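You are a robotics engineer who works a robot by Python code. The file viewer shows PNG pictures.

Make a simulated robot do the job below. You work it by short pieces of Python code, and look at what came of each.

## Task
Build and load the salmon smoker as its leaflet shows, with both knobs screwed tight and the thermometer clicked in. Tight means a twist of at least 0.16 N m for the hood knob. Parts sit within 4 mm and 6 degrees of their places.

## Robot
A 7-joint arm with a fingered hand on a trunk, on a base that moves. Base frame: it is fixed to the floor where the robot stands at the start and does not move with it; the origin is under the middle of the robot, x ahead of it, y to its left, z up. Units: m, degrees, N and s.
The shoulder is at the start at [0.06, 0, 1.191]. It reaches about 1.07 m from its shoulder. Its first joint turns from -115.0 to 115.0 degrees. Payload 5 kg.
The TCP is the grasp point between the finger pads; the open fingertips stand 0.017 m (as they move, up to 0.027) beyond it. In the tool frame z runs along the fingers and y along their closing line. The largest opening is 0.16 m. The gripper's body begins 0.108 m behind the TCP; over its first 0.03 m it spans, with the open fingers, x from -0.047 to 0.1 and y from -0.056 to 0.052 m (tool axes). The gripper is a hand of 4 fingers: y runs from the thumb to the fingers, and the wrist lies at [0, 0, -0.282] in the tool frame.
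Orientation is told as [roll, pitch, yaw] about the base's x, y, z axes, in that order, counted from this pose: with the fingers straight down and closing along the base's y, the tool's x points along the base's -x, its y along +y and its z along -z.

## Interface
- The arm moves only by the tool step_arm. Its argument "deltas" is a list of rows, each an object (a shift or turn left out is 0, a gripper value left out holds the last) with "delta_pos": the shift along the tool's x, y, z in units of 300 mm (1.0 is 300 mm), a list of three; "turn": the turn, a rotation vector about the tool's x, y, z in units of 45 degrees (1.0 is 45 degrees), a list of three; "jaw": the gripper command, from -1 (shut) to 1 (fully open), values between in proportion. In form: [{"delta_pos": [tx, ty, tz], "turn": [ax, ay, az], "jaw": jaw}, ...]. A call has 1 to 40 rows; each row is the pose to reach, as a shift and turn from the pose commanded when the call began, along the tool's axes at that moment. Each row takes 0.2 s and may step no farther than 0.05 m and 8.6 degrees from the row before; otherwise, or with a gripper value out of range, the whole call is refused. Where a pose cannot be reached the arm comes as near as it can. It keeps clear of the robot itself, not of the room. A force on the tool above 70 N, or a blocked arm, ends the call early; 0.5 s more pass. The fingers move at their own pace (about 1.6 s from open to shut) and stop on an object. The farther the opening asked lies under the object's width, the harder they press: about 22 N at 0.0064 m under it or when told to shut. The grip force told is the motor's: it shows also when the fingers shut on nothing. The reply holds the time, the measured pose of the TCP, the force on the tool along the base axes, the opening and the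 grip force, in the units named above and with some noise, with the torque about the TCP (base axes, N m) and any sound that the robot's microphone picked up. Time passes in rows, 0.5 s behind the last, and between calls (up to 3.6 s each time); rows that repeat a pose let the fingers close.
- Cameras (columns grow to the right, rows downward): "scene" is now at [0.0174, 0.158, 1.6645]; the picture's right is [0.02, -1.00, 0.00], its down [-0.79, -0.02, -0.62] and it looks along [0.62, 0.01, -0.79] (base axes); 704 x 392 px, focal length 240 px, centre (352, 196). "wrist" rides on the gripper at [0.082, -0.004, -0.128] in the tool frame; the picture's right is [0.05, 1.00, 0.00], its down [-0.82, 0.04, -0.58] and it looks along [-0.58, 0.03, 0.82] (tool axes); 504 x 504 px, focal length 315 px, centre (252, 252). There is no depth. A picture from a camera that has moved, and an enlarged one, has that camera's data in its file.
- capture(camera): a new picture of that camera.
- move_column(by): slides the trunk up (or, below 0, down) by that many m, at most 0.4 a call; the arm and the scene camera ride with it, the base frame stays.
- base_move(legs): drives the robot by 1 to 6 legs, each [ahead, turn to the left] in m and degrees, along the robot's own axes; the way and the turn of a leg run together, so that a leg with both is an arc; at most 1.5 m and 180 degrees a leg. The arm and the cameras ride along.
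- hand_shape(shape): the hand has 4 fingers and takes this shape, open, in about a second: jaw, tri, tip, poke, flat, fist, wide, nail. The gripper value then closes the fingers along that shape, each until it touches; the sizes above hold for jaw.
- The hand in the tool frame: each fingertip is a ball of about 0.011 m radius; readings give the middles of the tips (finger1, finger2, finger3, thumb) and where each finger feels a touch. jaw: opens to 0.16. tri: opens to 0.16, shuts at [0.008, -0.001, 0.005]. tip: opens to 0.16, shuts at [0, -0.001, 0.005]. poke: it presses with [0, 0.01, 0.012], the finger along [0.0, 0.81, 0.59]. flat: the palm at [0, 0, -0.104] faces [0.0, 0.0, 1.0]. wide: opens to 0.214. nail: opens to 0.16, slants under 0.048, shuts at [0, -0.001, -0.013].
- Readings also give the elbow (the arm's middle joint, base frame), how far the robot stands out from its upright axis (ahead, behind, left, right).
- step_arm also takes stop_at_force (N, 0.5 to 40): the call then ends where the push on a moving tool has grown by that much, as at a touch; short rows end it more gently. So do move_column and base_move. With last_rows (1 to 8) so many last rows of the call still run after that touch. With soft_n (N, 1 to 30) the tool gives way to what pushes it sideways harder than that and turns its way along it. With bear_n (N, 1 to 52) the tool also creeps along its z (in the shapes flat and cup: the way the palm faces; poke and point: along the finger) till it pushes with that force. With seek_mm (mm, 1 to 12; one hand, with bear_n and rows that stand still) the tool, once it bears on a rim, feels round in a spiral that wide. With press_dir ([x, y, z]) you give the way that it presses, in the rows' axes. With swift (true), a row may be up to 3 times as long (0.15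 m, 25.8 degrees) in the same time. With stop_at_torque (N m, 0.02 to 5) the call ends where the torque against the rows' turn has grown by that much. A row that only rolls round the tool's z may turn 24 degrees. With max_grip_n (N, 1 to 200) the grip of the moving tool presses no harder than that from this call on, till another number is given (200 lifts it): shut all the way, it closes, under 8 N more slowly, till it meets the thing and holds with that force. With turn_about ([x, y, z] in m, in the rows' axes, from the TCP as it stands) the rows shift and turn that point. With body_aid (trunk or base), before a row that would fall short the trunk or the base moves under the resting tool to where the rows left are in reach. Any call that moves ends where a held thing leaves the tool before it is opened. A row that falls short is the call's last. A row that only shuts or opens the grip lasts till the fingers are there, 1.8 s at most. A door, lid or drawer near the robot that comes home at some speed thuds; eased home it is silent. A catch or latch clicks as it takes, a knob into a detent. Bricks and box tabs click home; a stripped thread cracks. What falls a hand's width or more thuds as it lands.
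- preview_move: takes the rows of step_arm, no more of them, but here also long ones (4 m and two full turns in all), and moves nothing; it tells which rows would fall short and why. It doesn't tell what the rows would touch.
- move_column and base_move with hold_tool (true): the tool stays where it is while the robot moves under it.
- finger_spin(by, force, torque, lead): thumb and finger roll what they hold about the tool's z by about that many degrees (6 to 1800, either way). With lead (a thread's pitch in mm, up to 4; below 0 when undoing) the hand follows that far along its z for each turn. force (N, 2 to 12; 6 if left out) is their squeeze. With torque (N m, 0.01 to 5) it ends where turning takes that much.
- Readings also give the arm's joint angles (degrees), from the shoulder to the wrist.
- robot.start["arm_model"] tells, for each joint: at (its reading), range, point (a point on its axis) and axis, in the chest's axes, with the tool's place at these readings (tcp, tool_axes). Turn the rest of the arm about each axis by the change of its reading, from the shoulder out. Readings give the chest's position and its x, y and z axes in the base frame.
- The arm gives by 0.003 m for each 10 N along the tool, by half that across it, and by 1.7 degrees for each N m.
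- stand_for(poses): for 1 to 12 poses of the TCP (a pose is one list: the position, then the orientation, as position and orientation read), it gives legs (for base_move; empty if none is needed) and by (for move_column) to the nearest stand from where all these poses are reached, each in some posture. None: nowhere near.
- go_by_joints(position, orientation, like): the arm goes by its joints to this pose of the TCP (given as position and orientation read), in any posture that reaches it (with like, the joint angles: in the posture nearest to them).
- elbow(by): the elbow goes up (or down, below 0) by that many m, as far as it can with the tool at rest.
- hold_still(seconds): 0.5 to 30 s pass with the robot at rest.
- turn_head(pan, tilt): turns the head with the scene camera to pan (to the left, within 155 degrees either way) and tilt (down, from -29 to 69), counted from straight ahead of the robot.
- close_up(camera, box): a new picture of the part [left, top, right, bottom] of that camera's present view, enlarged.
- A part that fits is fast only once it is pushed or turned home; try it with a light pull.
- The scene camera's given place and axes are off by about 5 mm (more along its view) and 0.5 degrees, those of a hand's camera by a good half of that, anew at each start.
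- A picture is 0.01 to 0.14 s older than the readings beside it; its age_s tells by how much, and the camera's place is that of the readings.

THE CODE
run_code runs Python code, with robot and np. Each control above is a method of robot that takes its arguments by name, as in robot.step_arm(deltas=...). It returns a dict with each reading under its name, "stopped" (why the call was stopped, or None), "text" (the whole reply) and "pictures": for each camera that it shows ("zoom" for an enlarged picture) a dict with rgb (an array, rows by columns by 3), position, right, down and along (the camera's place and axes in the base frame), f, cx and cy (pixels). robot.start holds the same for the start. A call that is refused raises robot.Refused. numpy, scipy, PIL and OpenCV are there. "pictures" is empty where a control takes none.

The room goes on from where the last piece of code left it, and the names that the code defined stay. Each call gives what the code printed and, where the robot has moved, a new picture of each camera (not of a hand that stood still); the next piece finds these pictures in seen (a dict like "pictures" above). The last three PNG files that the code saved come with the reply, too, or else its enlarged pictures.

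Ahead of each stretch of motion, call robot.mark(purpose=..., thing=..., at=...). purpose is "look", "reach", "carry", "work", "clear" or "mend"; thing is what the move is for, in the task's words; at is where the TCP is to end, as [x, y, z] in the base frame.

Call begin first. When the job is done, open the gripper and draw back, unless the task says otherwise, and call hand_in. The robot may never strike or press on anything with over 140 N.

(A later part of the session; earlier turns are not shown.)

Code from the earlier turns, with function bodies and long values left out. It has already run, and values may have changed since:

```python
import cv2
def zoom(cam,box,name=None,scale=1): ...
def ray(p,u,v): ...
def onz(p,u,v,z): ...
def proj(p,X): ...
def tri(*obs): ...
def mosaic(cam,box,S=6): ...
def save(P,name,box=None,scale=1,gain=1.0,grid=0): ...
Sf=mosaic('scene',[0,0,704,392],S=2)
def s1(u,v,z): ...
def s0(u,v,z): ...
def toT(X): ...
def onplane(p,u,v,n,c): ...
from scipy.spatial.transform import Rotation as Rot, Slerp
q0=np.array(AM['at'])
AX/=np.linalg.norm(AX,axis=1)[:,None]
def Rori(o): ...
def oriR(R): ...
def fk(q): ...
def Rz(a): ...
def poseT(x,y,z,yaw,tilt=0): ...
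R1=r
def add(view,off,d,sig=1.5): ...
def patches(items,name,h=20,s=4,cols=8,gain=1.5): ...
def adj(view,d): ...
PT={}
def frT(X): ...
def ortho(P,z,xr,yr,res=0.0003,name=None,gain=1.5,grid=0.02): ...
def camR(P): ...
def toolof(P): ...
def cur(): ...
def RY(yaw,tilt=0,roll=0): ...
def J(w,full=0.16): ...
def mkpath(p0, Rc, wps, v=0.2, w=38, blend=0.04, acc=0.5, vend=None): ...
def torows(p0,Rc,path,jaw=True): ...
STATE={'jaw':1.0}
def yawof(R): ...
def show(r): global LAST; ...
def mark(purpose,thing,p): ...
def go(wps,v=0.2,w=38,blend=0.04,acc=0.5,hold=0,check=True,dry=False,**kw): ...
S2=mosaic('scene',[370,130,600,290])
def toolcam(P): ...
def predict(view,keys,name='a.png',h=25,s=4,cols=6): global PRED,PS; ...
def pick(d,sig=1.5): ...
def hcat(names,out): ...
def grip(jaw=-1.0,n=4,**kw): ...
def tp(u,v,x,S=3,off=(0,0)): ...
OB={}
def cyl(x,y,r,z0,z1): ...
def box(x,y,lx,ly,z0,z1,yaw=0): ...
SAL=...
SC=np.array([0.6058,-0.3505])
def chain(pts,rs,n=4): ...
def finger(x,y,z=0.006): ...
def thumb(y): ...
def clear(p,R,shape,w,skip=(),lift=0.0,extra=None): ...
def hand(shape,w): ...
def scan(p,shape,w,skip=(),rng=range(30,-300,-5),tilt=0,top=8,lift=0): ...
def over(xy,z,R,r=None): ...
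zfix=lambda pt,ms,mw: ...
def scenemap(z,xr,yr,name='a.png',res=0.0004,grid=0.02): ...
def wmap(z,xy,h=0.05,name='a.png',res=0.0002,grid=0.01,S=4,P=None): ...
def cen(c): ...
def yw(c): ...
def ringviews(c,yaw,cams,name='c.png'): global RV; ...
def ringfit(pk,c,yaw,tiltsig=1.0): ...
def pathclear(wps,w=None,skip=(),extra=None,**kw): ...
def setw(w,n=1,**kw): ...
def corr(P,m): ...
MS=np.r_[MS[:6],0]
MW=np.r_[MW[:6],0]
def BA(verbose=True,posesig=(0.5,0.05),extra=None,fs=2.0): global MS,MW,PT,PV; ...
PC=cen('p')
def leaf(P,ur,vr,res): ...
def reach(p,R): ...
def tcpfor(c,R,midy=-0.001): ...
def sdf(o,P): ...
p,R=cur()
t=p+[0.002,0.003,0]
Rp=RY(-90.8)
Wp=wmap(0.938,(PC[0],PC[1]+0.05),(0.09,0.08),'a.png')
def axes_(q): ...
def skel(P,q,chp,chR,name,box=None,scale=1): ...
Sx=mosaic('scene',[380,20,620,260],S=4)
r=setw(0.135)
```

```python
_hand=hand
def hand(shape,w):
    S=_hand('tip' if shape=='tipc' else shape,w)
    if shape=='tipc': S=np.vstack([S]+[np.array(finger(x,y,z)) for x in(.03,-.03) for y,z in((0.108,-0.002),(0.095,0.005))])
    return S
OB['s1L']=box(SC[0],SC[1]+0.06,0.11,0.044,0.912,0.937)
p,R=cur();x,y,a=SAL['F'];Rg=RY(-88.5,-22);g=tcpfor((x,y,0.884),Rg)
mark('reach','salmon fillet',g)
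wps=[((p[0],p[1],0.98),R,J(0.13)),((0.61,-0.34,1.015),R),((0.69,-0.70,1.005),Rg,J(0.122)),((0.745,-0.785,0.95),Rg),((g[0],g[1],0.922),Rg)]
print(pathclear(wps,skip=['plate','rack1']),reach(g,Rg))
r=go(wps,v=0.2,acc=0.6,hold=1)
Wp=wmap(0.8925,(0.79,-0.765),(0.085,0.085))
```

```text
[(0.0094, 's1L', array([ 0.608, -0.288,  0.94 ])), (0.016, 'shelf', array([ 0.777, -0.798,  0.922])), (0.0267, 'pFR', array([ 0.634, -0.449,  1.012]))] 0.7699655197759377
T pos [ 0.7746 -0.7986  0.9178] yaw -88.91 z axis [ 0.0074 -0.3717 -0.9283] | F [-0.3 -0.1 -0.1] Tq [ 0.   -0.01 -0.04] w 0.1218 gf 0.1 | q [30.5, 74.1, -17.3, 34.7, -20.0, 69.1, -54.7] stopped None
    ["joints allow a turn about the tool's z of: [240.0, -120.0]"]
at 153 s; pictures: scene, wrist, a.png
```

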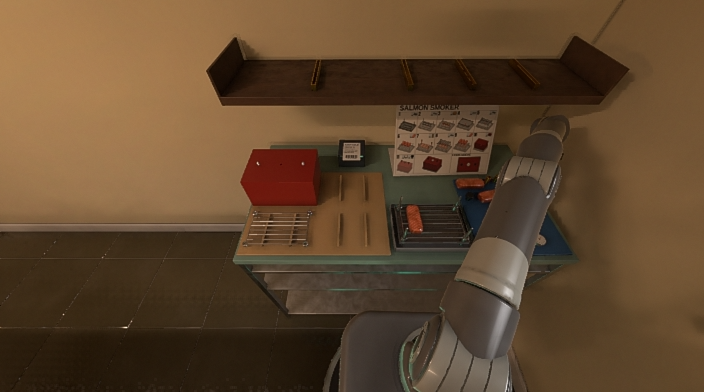

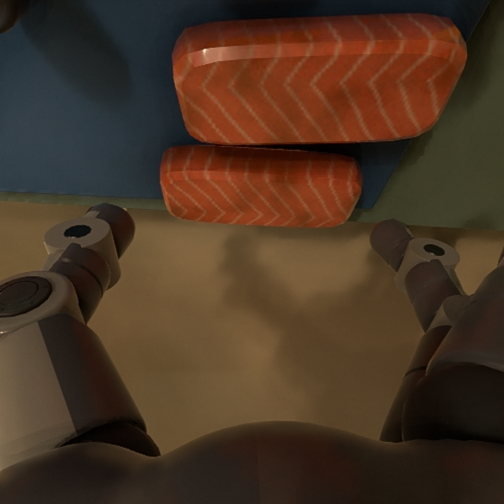

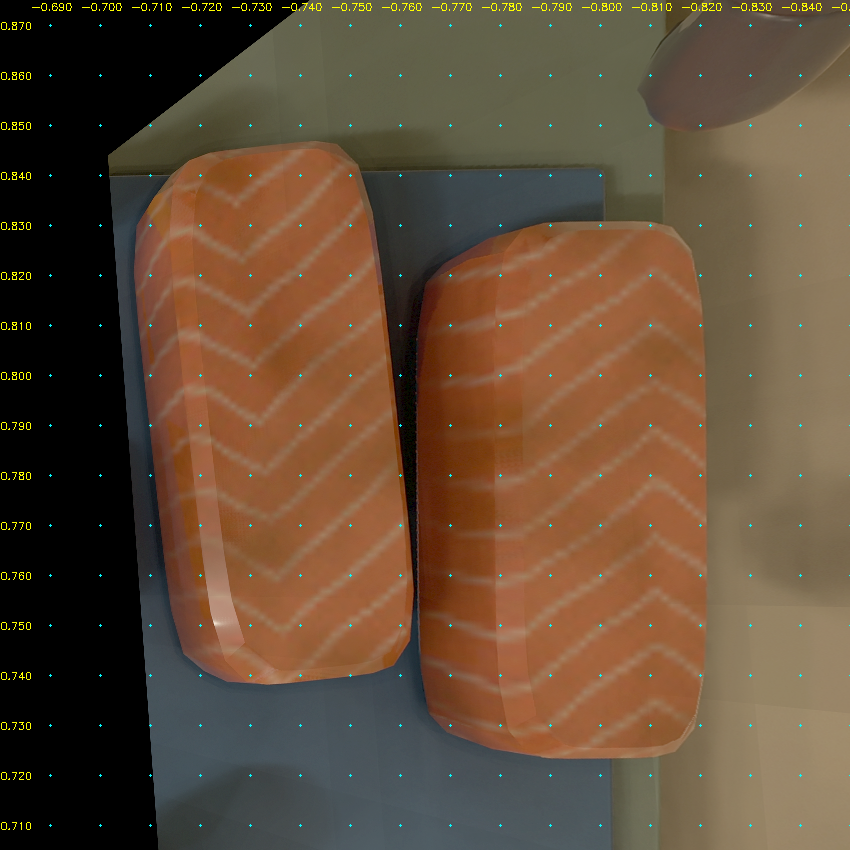

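```python
STATE['aim']=(np.array([g[0],g[1],0.922]),Rg)
def base():
    p,R=cur()
    if STATE.get('aim') is None: return p,R
    pa,Ra=STATE['aim']
    if np.linalg.norm(pa-p)>0.008: return p,R
    return (p+pa)/2,Slerp([0,1],Rot.from_matrix([R,Ra]))(0.5).as_matrix()
def go(wps,v=0.2,w=38,blend=0.04,acc=0.5,hold=0,check=True,dry=False,**kw):
    p0,Rc=base();path=mkpath(p0,Rc,wps,v,w,blend,acc);path+=[path[-1]]*hold
    chunks=[path]
    if len(path)>40:
        h=(len(path)+1)//2;chunks=[path[:h],path[h:]]
    if check or dry:
        pv=robot.preview_move(deltas=torows(p0,Rc,path if len(path)<=40 else path[1::2][:39]+[path[-1]],False))
        if dry: print(len(path),pv['text']);return
        if 'every row is in reach' not in pv['text']: print('PREVIEW',pv['text']);raise RuntimeError('preview')
    for c in chunks:
        r=robot.step_arm(deltas=torows(p0,Rc,c),**kw);STATE['jaw']=c[-1][2]
        if r['stopped']: break
        p0,Rc=c[-1][0],c[-1][1]
    STATE['aim']=None if r['stopped'] else (p0,Rc)
    show(r);return r
Rg=RY(-89.7,-22);g=tcpfor((0.777,-0.803,0.884),Rg,-0.0015);print(g)
r=go([(g+[0,0,0.015],Rg),(g,Rg)],v=0.06,acc=0.3,blend=0.005)
r=grip(J(0.095),n=1,max_grip_n=8)
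p,R=cur();Rp=RY(-90.15,-22);t=tcpfor((PC[0],PC[1]-0.06,0.9275),Rp,-0.0015)
del OB['salF']
wps=[(p+[0,0,0.03],R),((0.735,-0.775,0.96),R),((0.67,-0.66,1.02),Rp),((t[0],-0.44,1.02),Rp),((t[0],t[1],0.99),Rp),(t+[0,0,0.012],Rp)]
STATE['shape']='tipc';print(pathclear(wps,w=0.106,skip=['plate','rack1'],blend=0.03));STATE['shape']='tip'
mark('carry','salmon fillet',t)
r=go(wps,v=0.17,acc=0.6,hold=1,blend=0.03);print(r['fingertips'])
p,R=cur();Wp=wmap(p[2]+0.004,(PC[0],PC[1]-0.05),(0.09,0.08),'a.png');wmap(0.911,(PC[0],PC[1]-0.05),(0.09,0.08),'b.png',P=Wp);hcat(['a.png','b.png'],'e.png');print(toT(corr(Wp,MW)['position']))
```

```text
[ 0.7785 -0.8011  0.8886]
T pos [ 0.777  -0.802   0.8867] yaw -89.91 z axis [-0.0015 -0.372  -0.9282] | F [ 0.3 -0.6  1.1] Tq [-0.02  0.   -0.02] w 0.1218 gf 0.0 | q [31.2, 79.3, -17.5, 28.8, -20.2, 70.4, -53.6] stopped None
    ['touch: [-, [0.0061, 0.0773, 0.017], -, -]', "joints allow a turn about the tool's z of: [240.0, -120.0]"]
T pos [ 0.7775 -0.8006  0.8882] yaw -89.80 z axis [ 0.0033 -0.3701 -0.929 ] | F [ 0.1 -0.4  1.7] Tq [ 0.02 -0.14  0.  ] w 0.1028 gf 7.8 | q [31.2, 79.1, -17.4, 29.2, -20.1, 70.0, -53.4] stopped None
    ['mean force: [0.36, 0.45, 1.43]', 'touch: [-, [0.0013, 0.0554, 0.0088], -, [-0.0002, -0.0579, 0.0022]]', "joints allow a turn about the tool's z of: [240.0, -120.0]"]
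[[0.0302, 0.1106, -0.0038], [-0.0003, 0.0607, 0.0069], [-0.0299, 0.1111, -0.0042], [0.0007, -0.068, 0.0043]]
[(0.0108, 'salE', array([ 0.778, -0.801,  0.896])), (0.0194, 'pBR', array([ 0.607, -0.409,  0.952])), (0.0297, 'shelf', array([ 0.746, -0.781,  0.95 ]))]
T pos [ 0.6074 -0.4074  0.9427] yaw -90.13 z axis [-0.0026 -0.3738 -0.9275] | F [ 0.7  0.6 -1.1] Tq [-0.02  0.    0.04] w 0.1134 gf 7.9 | q [-15.7, 30.0, -27.0, 120.9, -26.3, 34.4, -2.9] stopped None
    ['touch: [-, [-0.0002, 0.0527, 0.0066], -, [-0.0007, -0.0589, 0.0039]]', "joints allow a turn about the tool's z of: [270.0, -190.0]"]
[[0.0303, 0.0935, 0.0048], [-0.0003, 0.0601, 0.0061], [-0.03, 0.0955, 0.0043], [0.0007, -0.068, 0.0043]]
[ 0.6011 -0.2758  1.0367]
at 160 s; pictures: scene, wrist, e.png
```

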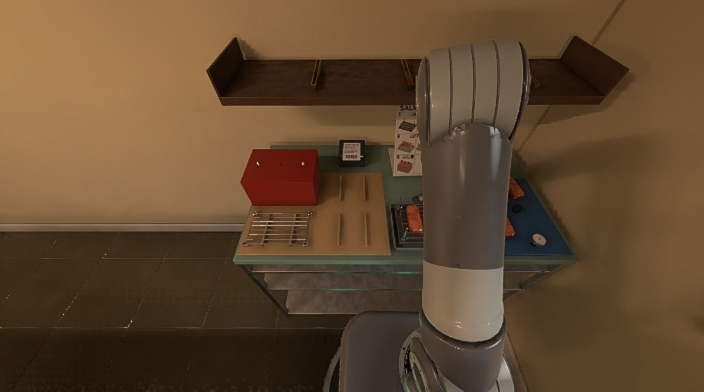

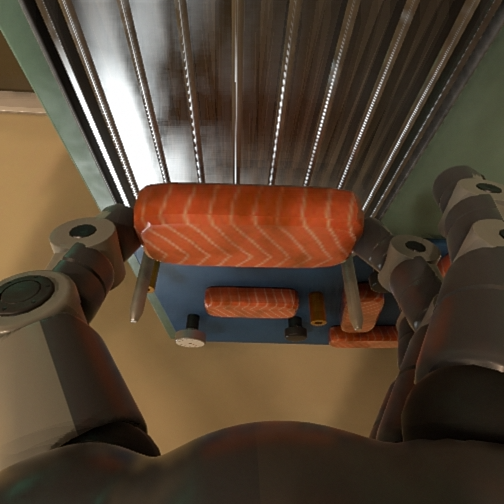

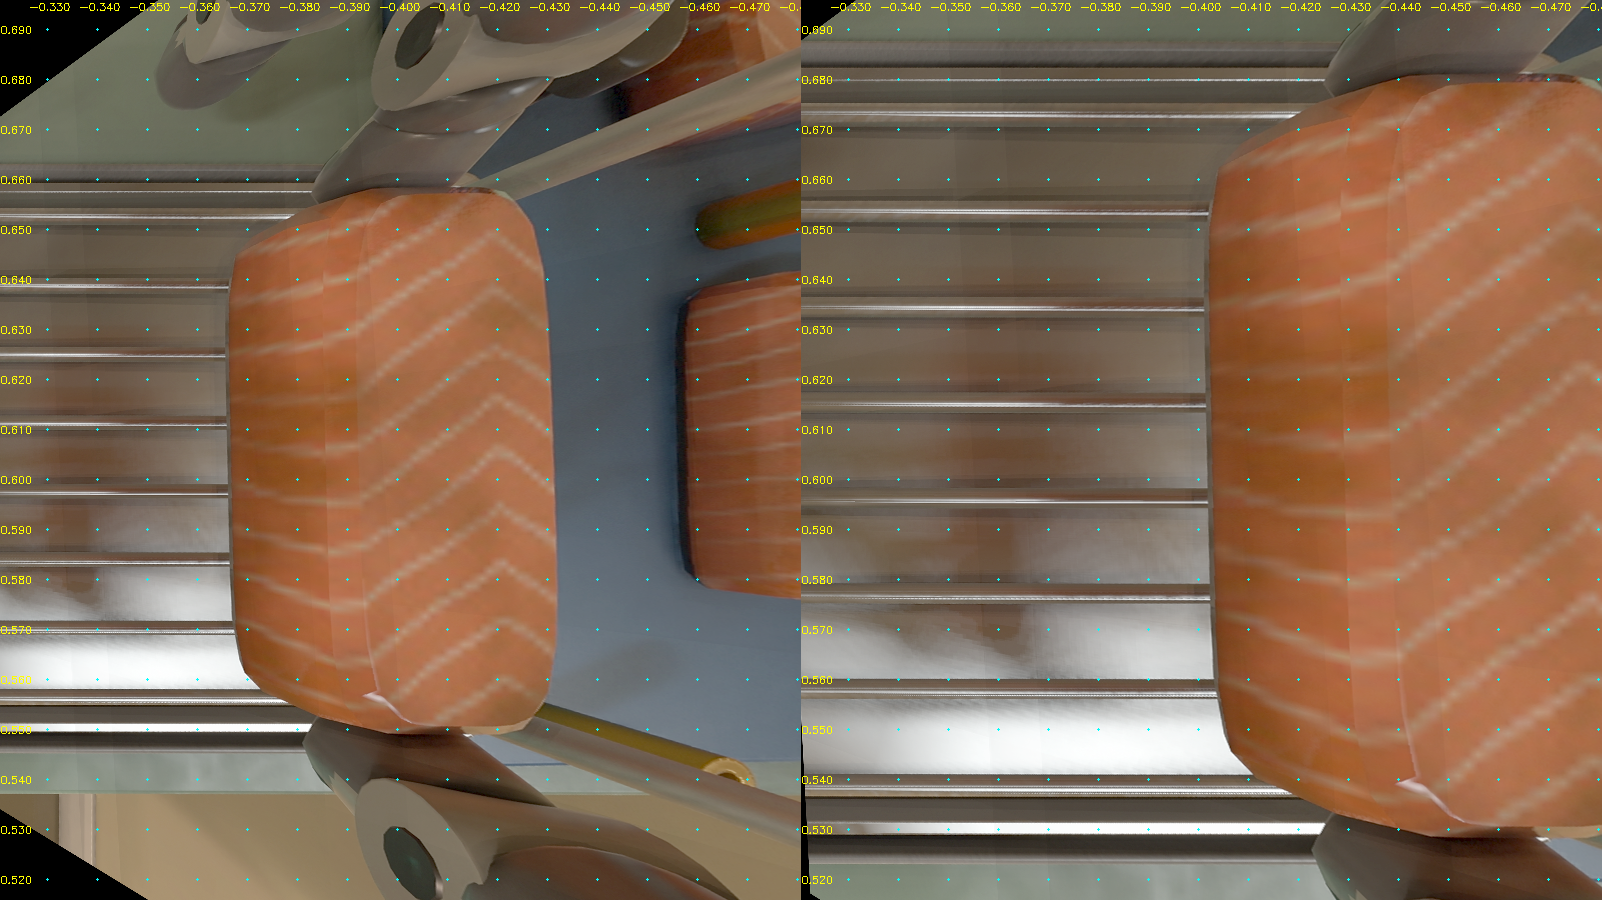

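```python
p,R=cur();t=p+[0.0012,-0.001,0];Rp=RY(-91.4,-22)
r=go([((t[0],t[1],0.938),Rp),((t[0],t[1],0.926),Rp)],v=0.015,acc=0.2,blend=0.002,stop_at_force=2)
```

```text
T pos [ 0.6079 -0.4091  0.9309] yaw -91.13 z axis [-0.0068 -0.3743 -0.9273] | F [ 0.4 -0.3 -1. ] Tq [-0.02  0.04 -0.03] w 0.1128 gf 8.2 | q [-15.3, 31.6, -26.7, 120.5, -25.4, 33.3, -1.7] stopped stopped in row 6: the force on the tool changed by as much as was asked; the commanded pose now lies on the row's line, as far along as the tool got
    ['touch: [-, [0.0, 0.0534, 0.0062], -, [0.0003, -0.0579, 0.0036]]', "joints allow a turn about the tool's z of: [270.0, -190.0]", "stopped in row 6: the force on the tool changed by as much as was asked; the commanded pose now lies on the row's line, as far along as the tool got"]
at 162 s; pictures: scene, wrist
```

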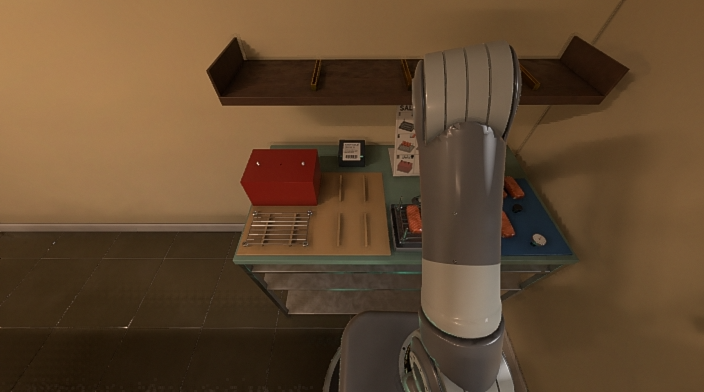

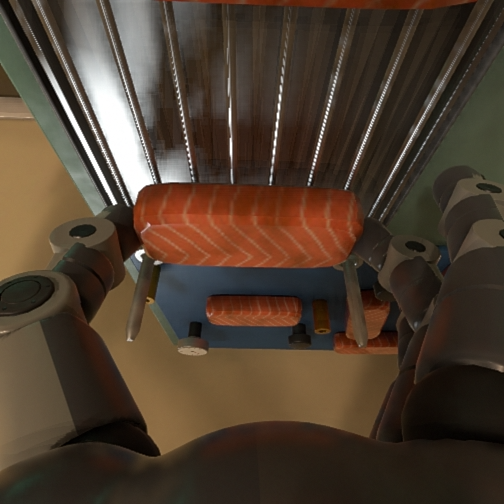

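```python
mark('clear','salmon fillet',(0.608,-0.41,1.0))
r=setw(0.135)
OB['s1R']=box(SC[0],SC[1]-0.06,0.11,0.044,0.912,0.937)
SAL['E']=(0.7925,-0.740,5.5);x,y,a=SAL['E'];OB['salE']=box(x,y,0.11,0.044,0.8675,0.8925,a)
p,R=cur();Rg=RY(-88,-16);g=tcpfor((x,y,0.8845),Rg,-0.0015)
print(clear(g,Rg,'tipc',0.122,skip=['salE']),reach(g,Rg))
mark('reach','salmon fillet',g)
wps=[((p[0],p[1],0.99),R,J(0.13)),((0.62,-0.45,1.02),R),((0.70,-0.67,1.0),Rg,J(0.122)),((0.755,-0.728,0.94),Rg),((g[0],g[1],0.917),Rg)]
print(pathclear(wps,skip=['plate','rack1'],blend=0.03))
r=go(wps,v=0.2,acc=0.6,hold=1,blend=0.03)
Wp=wmap(0.8925,(0.80,-0.735),(0.085,0.075),'a.png')
C=scenemap(0.937,(0.51,0.70),(-0.48,-0.22),'b.png',res=0.0003,grid=0.01)
```

```text
T pos [ 0.6075 -0.4076  0.9321] yaw -91.71 z axis [-0.0119 -0.3731 -0.9277] | F [-0.3  0.1  0.1] Tq [-0.03 -0.04  0.01] w 0.1347 gf 0.1 | q [-15.4, 31.8, -26.8, 120.3, -25.3, 33.6, -1.5] stopped None
    ['mean force: [-0.1, -0.05, -0.01]', "joints allow a turn about the tool's z of: [270.0, -190.0]"]
(0.0104, 'leaf') 0.7651444948958491
[(0.0006, 'shelf', array([ 0.794, -0.739,  0.917])), (0.0098, 's1R', array([ 0.607, -0.408,  0.94 ])), (0.025, 'pBR', array([ 0.613, -0.426,  1.003]))]
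T pos [ 0.7939 -0.7373  0.9164] yaw -87.87 z axis [ 0.0081 -0.2803 -0.9599] | F [-0.1 -0.2  0.1] Tq [-0.02  0.02 -0.01] w 0.1207 gf 0.0 | q [27.7, 72.0, -15.6, 37.7, -18.4, 72.4, -56.0] stopped None
    ["joints allow a turn about the tool's z of: [250.0, -120.0]"]
at 167 s; pictures: scene, wrist, a.png, b.png
```

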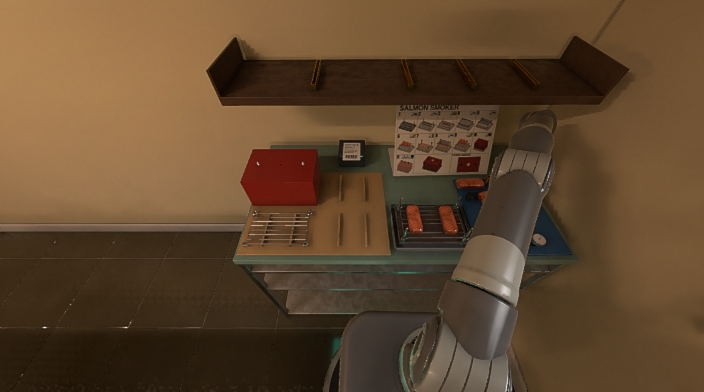

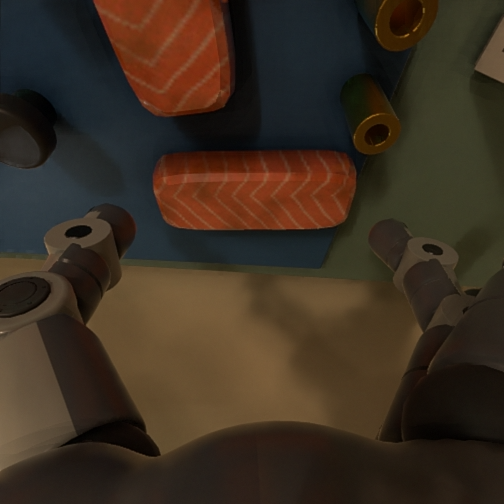

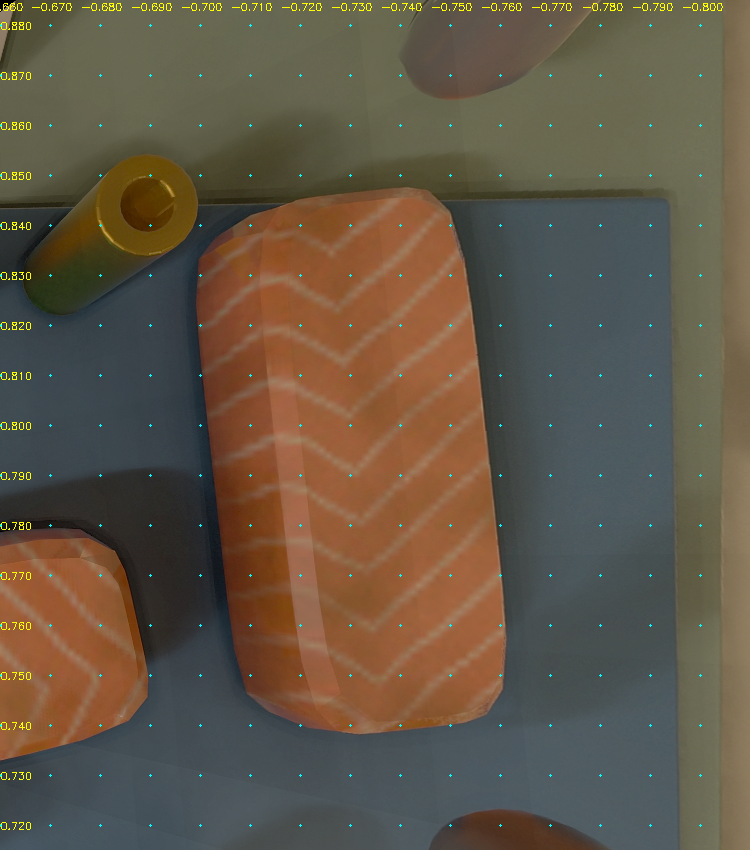

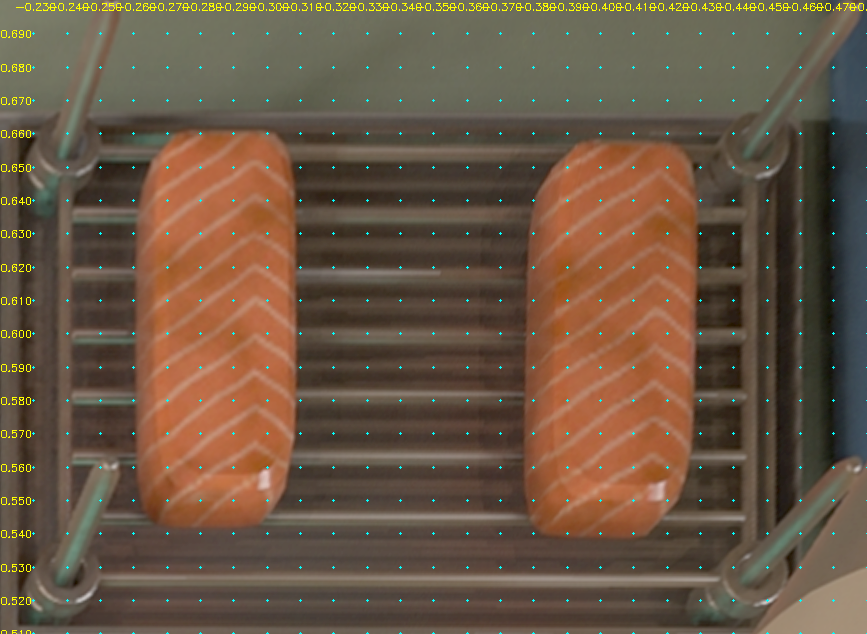

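```python
def guard(wps,lim=0.003,soft=(),**kw):
    c=pathclear(wps,**kw);print(c)
    bad=[x for x in c if x[0]<lim and x[1] not in soft]
    if bad: raise RuntimeError('clearance '+str(bad))
Rg=RY(-87,-16);g=tcpfor((0.793,-0.7385,0.885),Rg,-0.0015);print(clear(g,Rg,'tipc',0.122,skip=['salE']))
r=go([(g+[0,0,0.015],Rg),(g,Rg)],v=0.06,acc=0.3,blend=0.005)
r=grip(J(0.095),n=1,max_grip_n=8)
p,R=cur();Rp=RY(-90.15-2.5,-16);t=tcpfor((PC[0],PC[1],0.9285),Rp,-0.0025)
del OB['salE']
wps=[(p+[-0.002,0,0.014],R),((0.762,-0.735,0.928),R),((0.68,-0.64,1.02),Rp),((t[0],-0.39,1.02),Rp),((t[0],t[1],0.99),Rp),(t+[0,0,0.012],Rp)]
STATE['shape']='tipc';guard(wps,w=0.106,skip=['plate','rack1'],blend=0.02);STATE['shape']='tip'
mark('carry','salmon fillet',t)
wps[-1]=(t+[0,0,0.03],Rp)
r=go(wps,v=0.17,acc=0.6,hold=1,blend=0.02);print(r['fingertips'])
p,R=cur();Wp=wmap(p[2]+0.003,(PC[0],PC[1]),(0.09,0.08),'a.png');wmap(0.936,(PC[0],PC[1]),(0.09,0.08),'b.png',P=Wp);hcat(['a.png','b.png'],'e.png');print(toT(corr(Wp,MW)['position']))
```

```text
(0.0071, 'leaf')
T pos [ 0.7956 -0.7388  0.8909] yaw -87.10 z axis [ 0.012  -0.2794 -0.9601] | F [-0.2  0.2 -0.7] Tq [-0.02 -0.01  0.02] w 0.1207 gf 0.1 | q [27.9, 74.2, -15.1, 37.0, -18.0, 70.4, -55.5] stopped None
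    ["joints allow a turn about the tool's z of: [250.0, -120.0]"]
T pos [ 0.7954 -0.7392  0.8909] yaw -87.08 z axis [ 0.0125 -0.2793 -0.9601] | F [0.5 0.1 0. ] Tq [0.04 0.03 0.  ] w 0.1026 gf 8.1 | q [27.9, 74.2, -15.1, 37.1, -17.9, 70.2, -55.6] stopped None
    ['mean force: [0.02, 0.1, 0.06]', 'touch: [-, [0.0002, 0.0517, 0.0062], -, [0.0005, -0.0575, 0.0024]]', "joints allow a turn about the tool's z of: [250.0, -120.0]"]
[[0.0302, 0.109, -0.0046], [-0.0004, 0.0607, 0.0052], [-0.0305, 0.1091, -0.0036], [-0.0008, -0.0679, 0.0037]]
[(0.0061, 'sp4', array([ 0.76 , -0.731,  0.931])), (0.0103, 'leaf', array([ 0.794, -0.739,  0.898])), (0.0125, 'shelf', array([ 0.782, -0.738,  0.913]))]
T pos [ 0.607  -0.3491  0.9645] yaw -92.62 z axis [-0.0107 -0.2747 -0.9615] | F [ 0.2  0.2 -0.9] Tq [-0.03 -0.01  0.  ] w 0.1137 gf 7.9 | q [-14.7, 24.8, -21.3, 120.7, -23.1, 41.3, -4.2] stopped None
    ['touch: [-, [-0.0002, 0.052, 0.0066], -, [0.0003, -0.0586, 0.0043]]', "joints allow a turn about the tool's z of: [270.0, -190.0]"]
[[0.0303, 0.0947, 0.0058], [-0.0004, 0.0607, 0.0052], [-0.0298, 0.0952, 0.0049], [-0.0008, -0.0679, 0.0037]]
[ 0.6055 -0.2279  1.0717]
at 174 s; pictures: scene, wrist, e.png
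```

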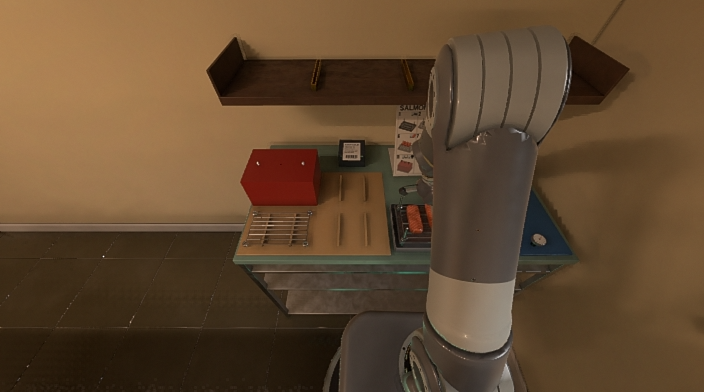

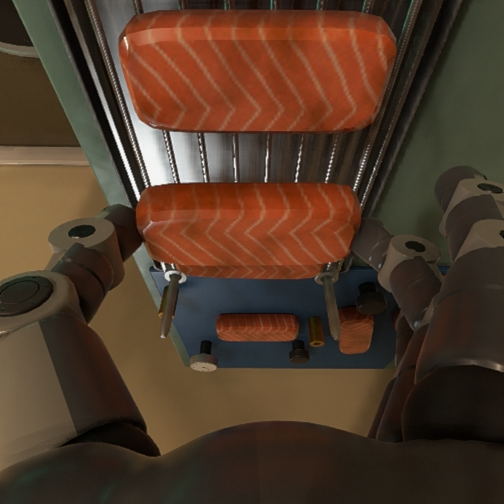

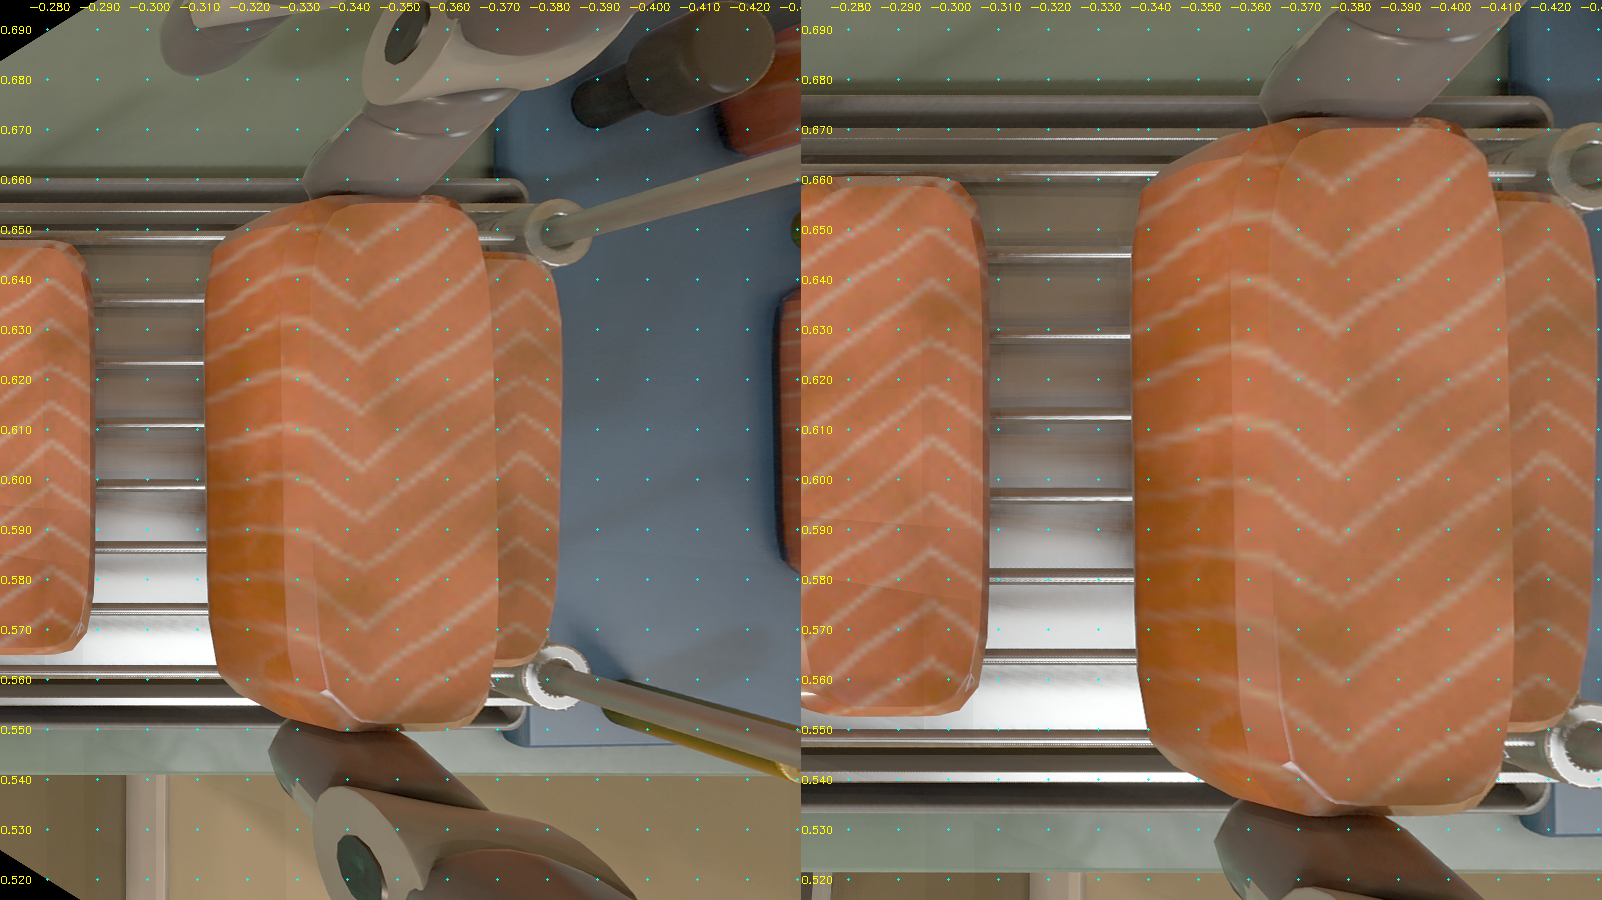

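```python
p,R=cur();t=p+[0.0017,0.0028,0];Rp=RY(-93.2,-16)
r=go([((t[0],t[1],0.958),Rp),((t[0],t[1],0.942),Rp)],v=0.04,acc=0.2,blend=0.003)
r=go([((t[0],t[1],0.929),Rp)],v=0.015,acc=0.1,stop_at_force=2)
Wp=wmap(0.936,(PC[0],PC[1]),(0.08,0.10),'a.png')
```

```text
T pos [ 0.6091 -0.3468  0.9415] yaw -93.13 z axis [-0.0121 -0.2749 -0.9614] | F [-0.7  0.3 -1.7] Tq [ 0.02 -0.01 -0.02] w 0.1137 gf 8.0 | q [-14.6, 27.7, -20.8, 120.8, -21.8, 38.2, -2.2] stopped None
    ['touch: [-, [-0.0006, 0.0514, 0.0066], -, [0.0014, -0.0585, 0.0036]]', "joints allow a turn about the tool's z of: [270.0, -190.0]"]
T pos [ 0.6089 -0.3449  0.934 ] yaw -93.24 z axis [-0.0142 -0.276  -0.961 ] | F [-1.6  0.8 -0.8] Tq [-0.01 -0.01 -0.01] w 0.1136 gf 7.7 | q [-14.5, 28.6, -20.6, 120.8, -21.3, 37.1, -1.6] stopped stopped in row 5: the force on the tool changed by as much as was asked; the commanded pose now lies on the row's line, as far along as the tool got
    ['touch: [-, [-0.0003, 0.0522, 0.0062], -, [0.0008, -0.0579, 0.0042]]', "joints allow a turn about the tool's z of: [270.0, -200.0]", "stopped in row 5: the force on the tool changed by as much as was asked; the commanded pose now lies on the row's line, as far along as the tool got"]
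at 176 s; pictures: scene, wrist, a.png
```

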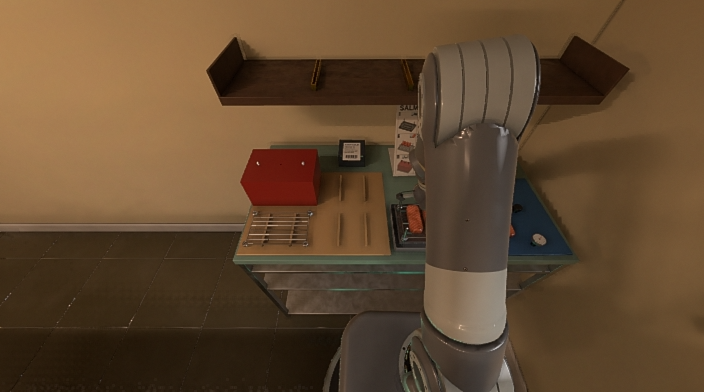

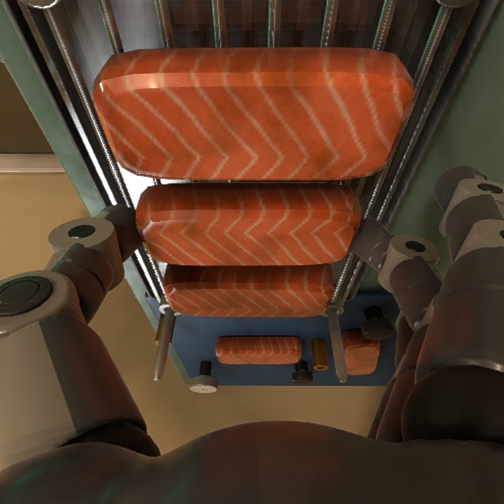

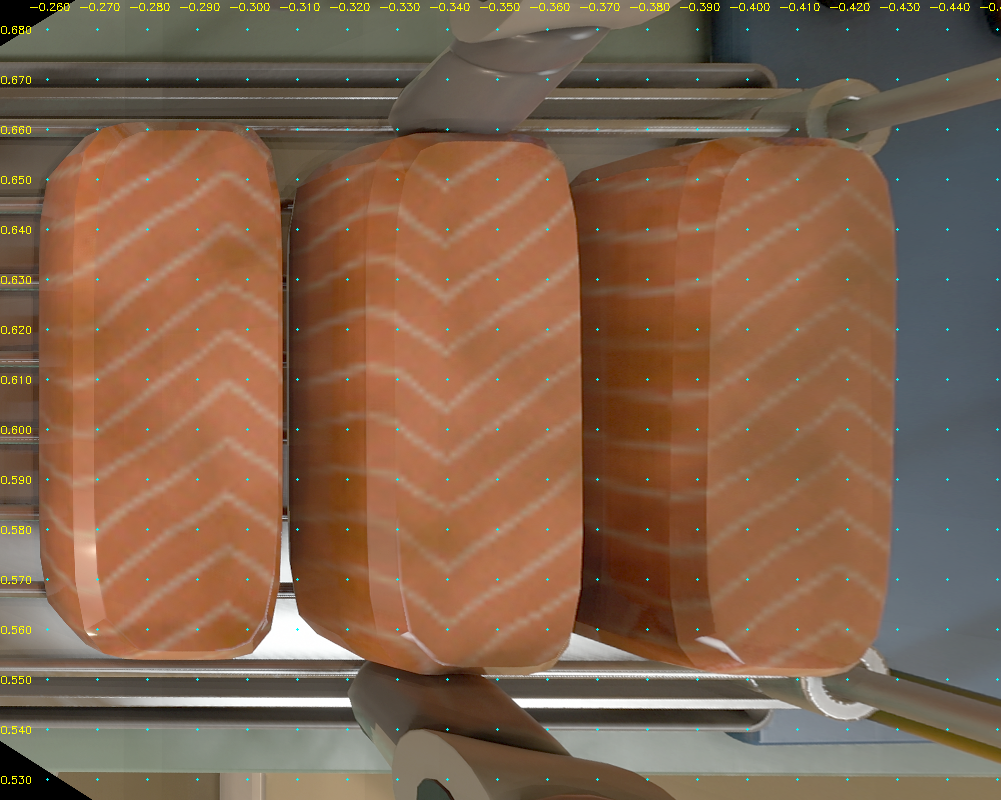

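```python
mark('clear','salmon fillet',(0.609,-0.345,1.0))
r=setw(0.135)
OB['s1M']=box(SC[0],SC[1],0.11,0.044,0.912,0.937)
def search(c,w,skip,yaws=range(20,-300,-10),tilts=(-40,-30,-20,-10,0,10,20,30,40),shape='tipc',lim=0.002,lift=0.0):
    out=[]
    for a in yaws:
        for t in tilts:
            R=RY(a,t);p=tcpfor(c,R)
            if reach(p,R)>0.775: continue
            d=clear(p,R,shape,w,skip=skip,lift=lift)
            if d[0]>lim: out.append((a,t,round(d[0]*1e3),d[1]))
    return out
SP={k:toT(PT[k])[:2] for k in('sp1','sp2','sp3','sp4')}
print('sp1',search((*SP['sp1'],0.899),0.028,['sp1'],tilts=(0,)))
print('sp2',search((*SP['sp2'],0.899),0.028,['sp2'],tilts=(0,)))
print('sp4',search((*SP['sp4'],0.899),0.028,['sp4','sp2'],lift=0.012))
print('sp3',search((*SP['sp3'],0.899),0.028,['sp3','sp4','sp2'],lift=0.012))
for k in('pFL','pFR','pBL','pBR'):
    print(k,search((*toT(PT[k])[:2],0.946),0.028,[k,k+'c'],tilts=(0,),yaws=range(15,-300,-15),lift=0.06))
```

```text
T pos [ 0.6087 -0.3471  0.9344] yaw -93.23 z axis [-0.0133 -0.2749 -0.9614] | F [-0.1 -0.  -0.8] Tq [-0.04  0.   -0.01] w 0.1354 gf 0.1 | q [-14.4, 28.7, -20.6, 120.8, -21.3, 37.1, -1.8] stopped None
    ['mean force: [0.06, -0.08, -0.29]', "joints allow a turn about the tool's z of: [270.0, -200.0]"]
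sp1 [(-80, 0, 7, 'panR'), (-90, 0, 14, 'salA'), (-180, 0, 3, 'thermo'), (-190, 0, 3, 'thermo'), (-200, 0, 18, 'thermo'), (-210, 0, 23, 'pFR'), (-220, 0, 29, 'pFR'), (-230, 0, 35, 'panR'), (-240, 0, 39, 'panR'), (-250, 0, 43, 'panR'), (-260, 0, 47, 'panR'), (-270, 0, 47, 'salA'), (-280, 0, 43, 'salA'), (-290, 0, 39, 'salA')]
sp2 [(20, 0, 6, 'salA'), (10, 0, 10, 'salA')]
sp4 [(-220, 20, 4, 'sp3'), (-230, 20, 10, 'sp3'), (-230, 30, 7, 'sp3'), (-230, 40, 4, 'sp3')]
sp3 []
pFL [(0, 0, 3, 's1L'), (-15, 0, 8, 's1L'), (-30, 0, 14, 's1L'), (-45, 0, 19, 's1L'), (-60, 0, 21, 'pBL'), (-210, 0, 13, 's1L'), (-225, 0, 19, 's1L'), (-240, 0, 24, 'rack1'), (-255, 0, 20, 's1L'), (-270, 0, 14, 's1L'), (-285, 0, 8, 's1L')]
pFR [(-120, 0, 20, 'pBR'), (-135, 0, 19, 's1R'), (-150, 0, 14, 's1R'), (-165, 0, 8, 's1R'), (-180, 0, 3, 's1R'), (-240, 0, 3, 's1R'), (-255, 0, 8, 's1R'), (-270, 0, 14, 's1R'), (-285, 0, 20, 's1R')]
pBL [(15, 0, 8, 's1L'), (0, 0, 3, 's1L'), (-60, 0, 3, 's1L'), (-75, 0, 8, 's1L'), (-90, 0, 14, 's1L'), (-105, 0, 20, 's1L'), (-120, 0, 24, 'rack1'), (-135, 0, 19, 's1L'), (-150, 0, 14, 's1L')]
pBR [(-30, 0, 13, 's1R'), (-45, 0, 19, 's1R'), (-60, 0, 24, 'rack1'), (-75, 0, 20, 's1R'), (-90, 0, 14, 's1R'), (-105, 0, 8, 's1R'), (-120, 0, 3, 's1R'), (-180, 0, 3, 's1R'), (-195, 0, 8, 's1R'), (-210, 0, 13, 's1R'), (-225, 0, 19, 's1R'), (-240, 0, 20, 'pFR')]
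at 178 s; pictures: scene, wrist
```

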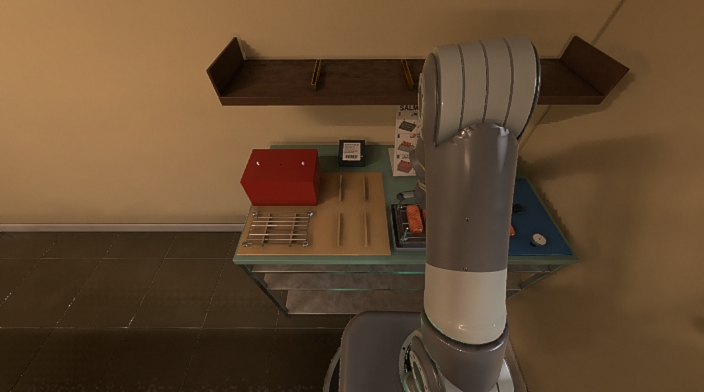

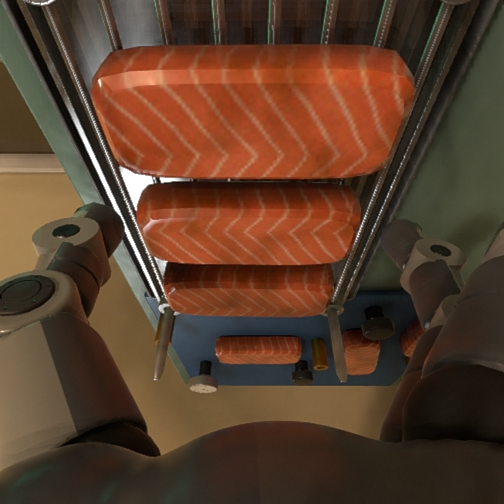

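```python
for sh in('tipc','tip','jaw'):
    o=search((*SP['sp3'],0.9005),0.025,['sp3','sp4','sp2'],lift=0.012,shape=sh,lim=-0.004,yaws=range(20,-300,-5),tilts=range(-45,46,5))
    print(sh,sorted(o,key=lambda a:-a[2])[:14])
for sh in('tipc','jaw'):
    o=search((*SP['sp4'],0.9005),0.025,['sp4','sp2'],lift=0.012,shape=sh,lim=0,yaws=range(20,-300,-5),tilts=range(-45,46,5))
    print(sh,sorted(o,key=lambda a:-a[2])[:10])
for sh in('tipc','jaw'):
    o=search((*SP['sp2'],0.9005),0.025,['sp2'],lift=0.012,shape=sh,lim=0,yaws=range(20,-300,-5),tilts=(0,))
    print(sh,o)
```

```text
tipc [(-35, -45, 0, 'salD'), (-135, 20, 0, 'salD'), (-135, 25, 0, 'salD'), (-135, 30, 0, 'salD'), (-135, 35, 0, 'salD'), (-135, 40, 0, 'salD'), (-135, 45, 0, 'salD'), (-215, 15, 0, 'salD'), (-215, 20, 0, 'salD'), (-215, 25, 0, 'salD'), (-30, -30, -1, 'salD'), (-140, 15, -1, 'salD'), (-140, 20, -1, 'salD'), (-140, 25, -1, 'salD')]
tip [(-250, 25, 12, 'salD'), (-250, 30, 12, 'salD'), (-255, 30, 12, 'salC'), (-250, 35, 11, 'salC'), (-245, 25, 10, 'salD'), (-245, 30, 10, 'salD'), (-245, 35, 10, 'salD'), (-245, 40, 10, 'salC'), (-255, 25, 10, 'shelf'), (-255, 35, 10, 'salC'), (-260, 30, 10, 'salC'), (-240, 20, 8, 'salD'), (-240, 25, 8, 'salD'), (-240, 30, 8, 'salD')]
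jaw [(-100, -30, 9, 'salD'), (-95, -45, 8, 'salD'), (-95, -40, 8, 'salD'), (-95, -35, 8, 'salD'), (-95, -30, 8, 'salD'), (-100, -35, 8, 'salD'), (-100, -40, 7, 'leaf'), (-105, -35, 7, 'salD'), (-105, -30, 7, 'salD'), (-90, -45, 6, 'salD'), (-90, -40, 6, 'salD'), (-90, -35, 6, 'salD'), (-90, -30, 6, 'salD'), (-110, -30, 6, 'salD')]
tipc [(-230, 20, 10, 'sp3'), (-230, 25, 8, 'sp3'), (-225, 20, 7, 'sp3'), (-230, 30, 7, 'sp3'), (-235, 20, 7, 'salC'), (-220, 15, 6, 'sp3'), (-225, 25, 6, 'sp3'), (-230, 35, 6, 'sp3'), (-235, 25, 6, 'salC'), (-220, 20, 5, 'sp3')]
jaw [(-90, -35, 13, 'sp3'), (-85, -45, 12, 'sp3'), (-90, -30, 12, 'sp3'), (-95, -30, 12, 'leaf'), (-85, -40, 11, 'sp3'), (-90, -40, 11, 'leaf'), (-85, -35, 10, 'sp3'), (-80, -45, 9, 'sp3'), (-85, -30, 9, 'sp3'), (-95, -35, 9, 'leaf')]
tipc [(20, 0, 6, 'salA'), (15, 0, 8, 'salA'), (10, 0, 10, 'salA'), (5, 0, 5, 'knob2'), (-30, 0, 2, 'knob2'), (-185, 0, 2, 'knob1'), (-190, 0, 2, 'knob1')]
jaw []
at 178 s; pictures: none, as the robot has not moved
```

```python
def hand(shape,w):
    S=_hand('jaw' if shape=='jaw' else 'tip',w)
    ex={'tipc':((0.108,-0.002),(0.095,0.005)),'tipm':((0.109,-0.003),)}.get(shape,())
    if ex: S=np.vstack([S]+[np.array(finger(x,y,z)) for x in(.03,-.03) for y,z in ex])
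    return S
print('sp2',search((*SP['sp2'],0.9005),0.027,['sp2'],shape='tipm',lim=0,yaws=range(20,-300,-5),tilts=(0,)))
print('sp3',search((*SP['sp3'],0.9005),0.027,['sp3','sp4','sp2'],lift=0.012,shape='tipm',lim=-0.002,yaws=range(-230,-275,-5),tilts=(20,25,30)))
p,R=cur();Rg=RY(-90);g=tcpfor((*SP['sp1'],0.8995),Rg,-0.002)
mark('reach','spacer',g)
wps=[((p[0],p[1],0.99),R,J(0.12)),((0.60,-0.39,1.02),R,J(0.09)),((0.52,-0.52,1.02),Rg,J(0.03)),((g[0],g[1],0.99),Rg),((g[0],g[1],0.935),Rg)]
guard(wps,skip=['plate','rack1'],blend=0.03)
r=go(wps,v=0.16,acc=0.6,hold=1,blend=0.03,max_grip_n=200);print(r['fingertips'])
Wp=wmap(0.9066,SP['sp1'],0.04,'a.png',res=0.0001,grid=0.005)
```

```text
sp2 [(20, 0, 6, 'salA'), (15, 0, 8, 'salA'), (10, 0, 10, 'salA'), (5, 0, 12, 'salA'), (0, 0, 9, 'knob2'), (-5, 0, 4, 'knob2'), (-10, 0, 1, 'knob2'), (-15, 0, 0, 'knob2'), (-20, 0, 1, 'knob2'), (-25, 0, 3, 'knob2'), (-30, 0, 3, 'salA'), (-35, 0, 2, 'salA'), (-40, 0, 0, 'salA'), (-140, 0, 0, 'salA'), (-145, 0, 2, 'salA'), (-150, 0, 3, 'salA'), (-155, 0, 5, 'salA'), (-160, 0, 7, 'salA'), (-165, 0, 9, 'salA'), (-170, 0, 7, 'knob1'), (-175, 0, 8, 'knob1'), (-180, 0, 10, 'knob1'), (-185, 0, 12, 'salA'), (-190, 0, 10, 'salA'), (-195, 0, 8, 'salA'), (-200, 0, 6, 'salA'), (-205, 0, 4, 'salA'), (-210, 0, 2, 'salA'), (-215, 0, 1, 'salA')]
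sp3 [(-230, 20, 0, 'salC'), (-230, 25, -1, 'salC'), (-230, 30, -2, 'salC'), (-235, 20, 2, 'salC'), (-235, 25, 0, 'salC'), (-235, 30, 0, 'salC'), (-240, 20, 2, 'salC'), (-240, 25, 2, 'salC'), (-240, 30, 0, 'salC'), (-245, 20, 2, 'salC'), (-245, 25, 2, 'salC'), (-245, 30, 0, 'salC'), (-250, 20, 2, 'salC'), (-250, 25, 1, 'salC'), (-250, 30, -1, 'salC'), (-255, 20, -2, 'shelf'), (-255, 25, -1, 'salC')]
[(0.0084, 's1M', array([ 0.609, -0.347,  0.942])), (0.0172, 'sp1', array([ 0.512, -0.551,  0.935])), (0.0347, 'pFR', array([ 0.562, -0.451,  1.02 ]))]
T pos [ 0.5117 -0.5512  0.936 ] yaw -89.85 z axis [-0.0016  0.0035 -1.    ] | F [-0.2 -0.7 -0.5] Tq [-0.01 -0.    0.  ] w 0.0296 gf 0.2 | q [26.3, 29.2, -17.1, 116.2, 2.8, 42.7, -65.5] stopped None
    ["joints allow a turn about the tool's z of: [340.0, -150.0]"]
[[0.0296, 0.1252, -0.0146], [0.0, 0.0248, 0.0055], [-0.0295, 0.123, -0.0129], [0.0, -0.0277, 0.0038]]
at 181 s; pictures: scene, wrist, a.png
```

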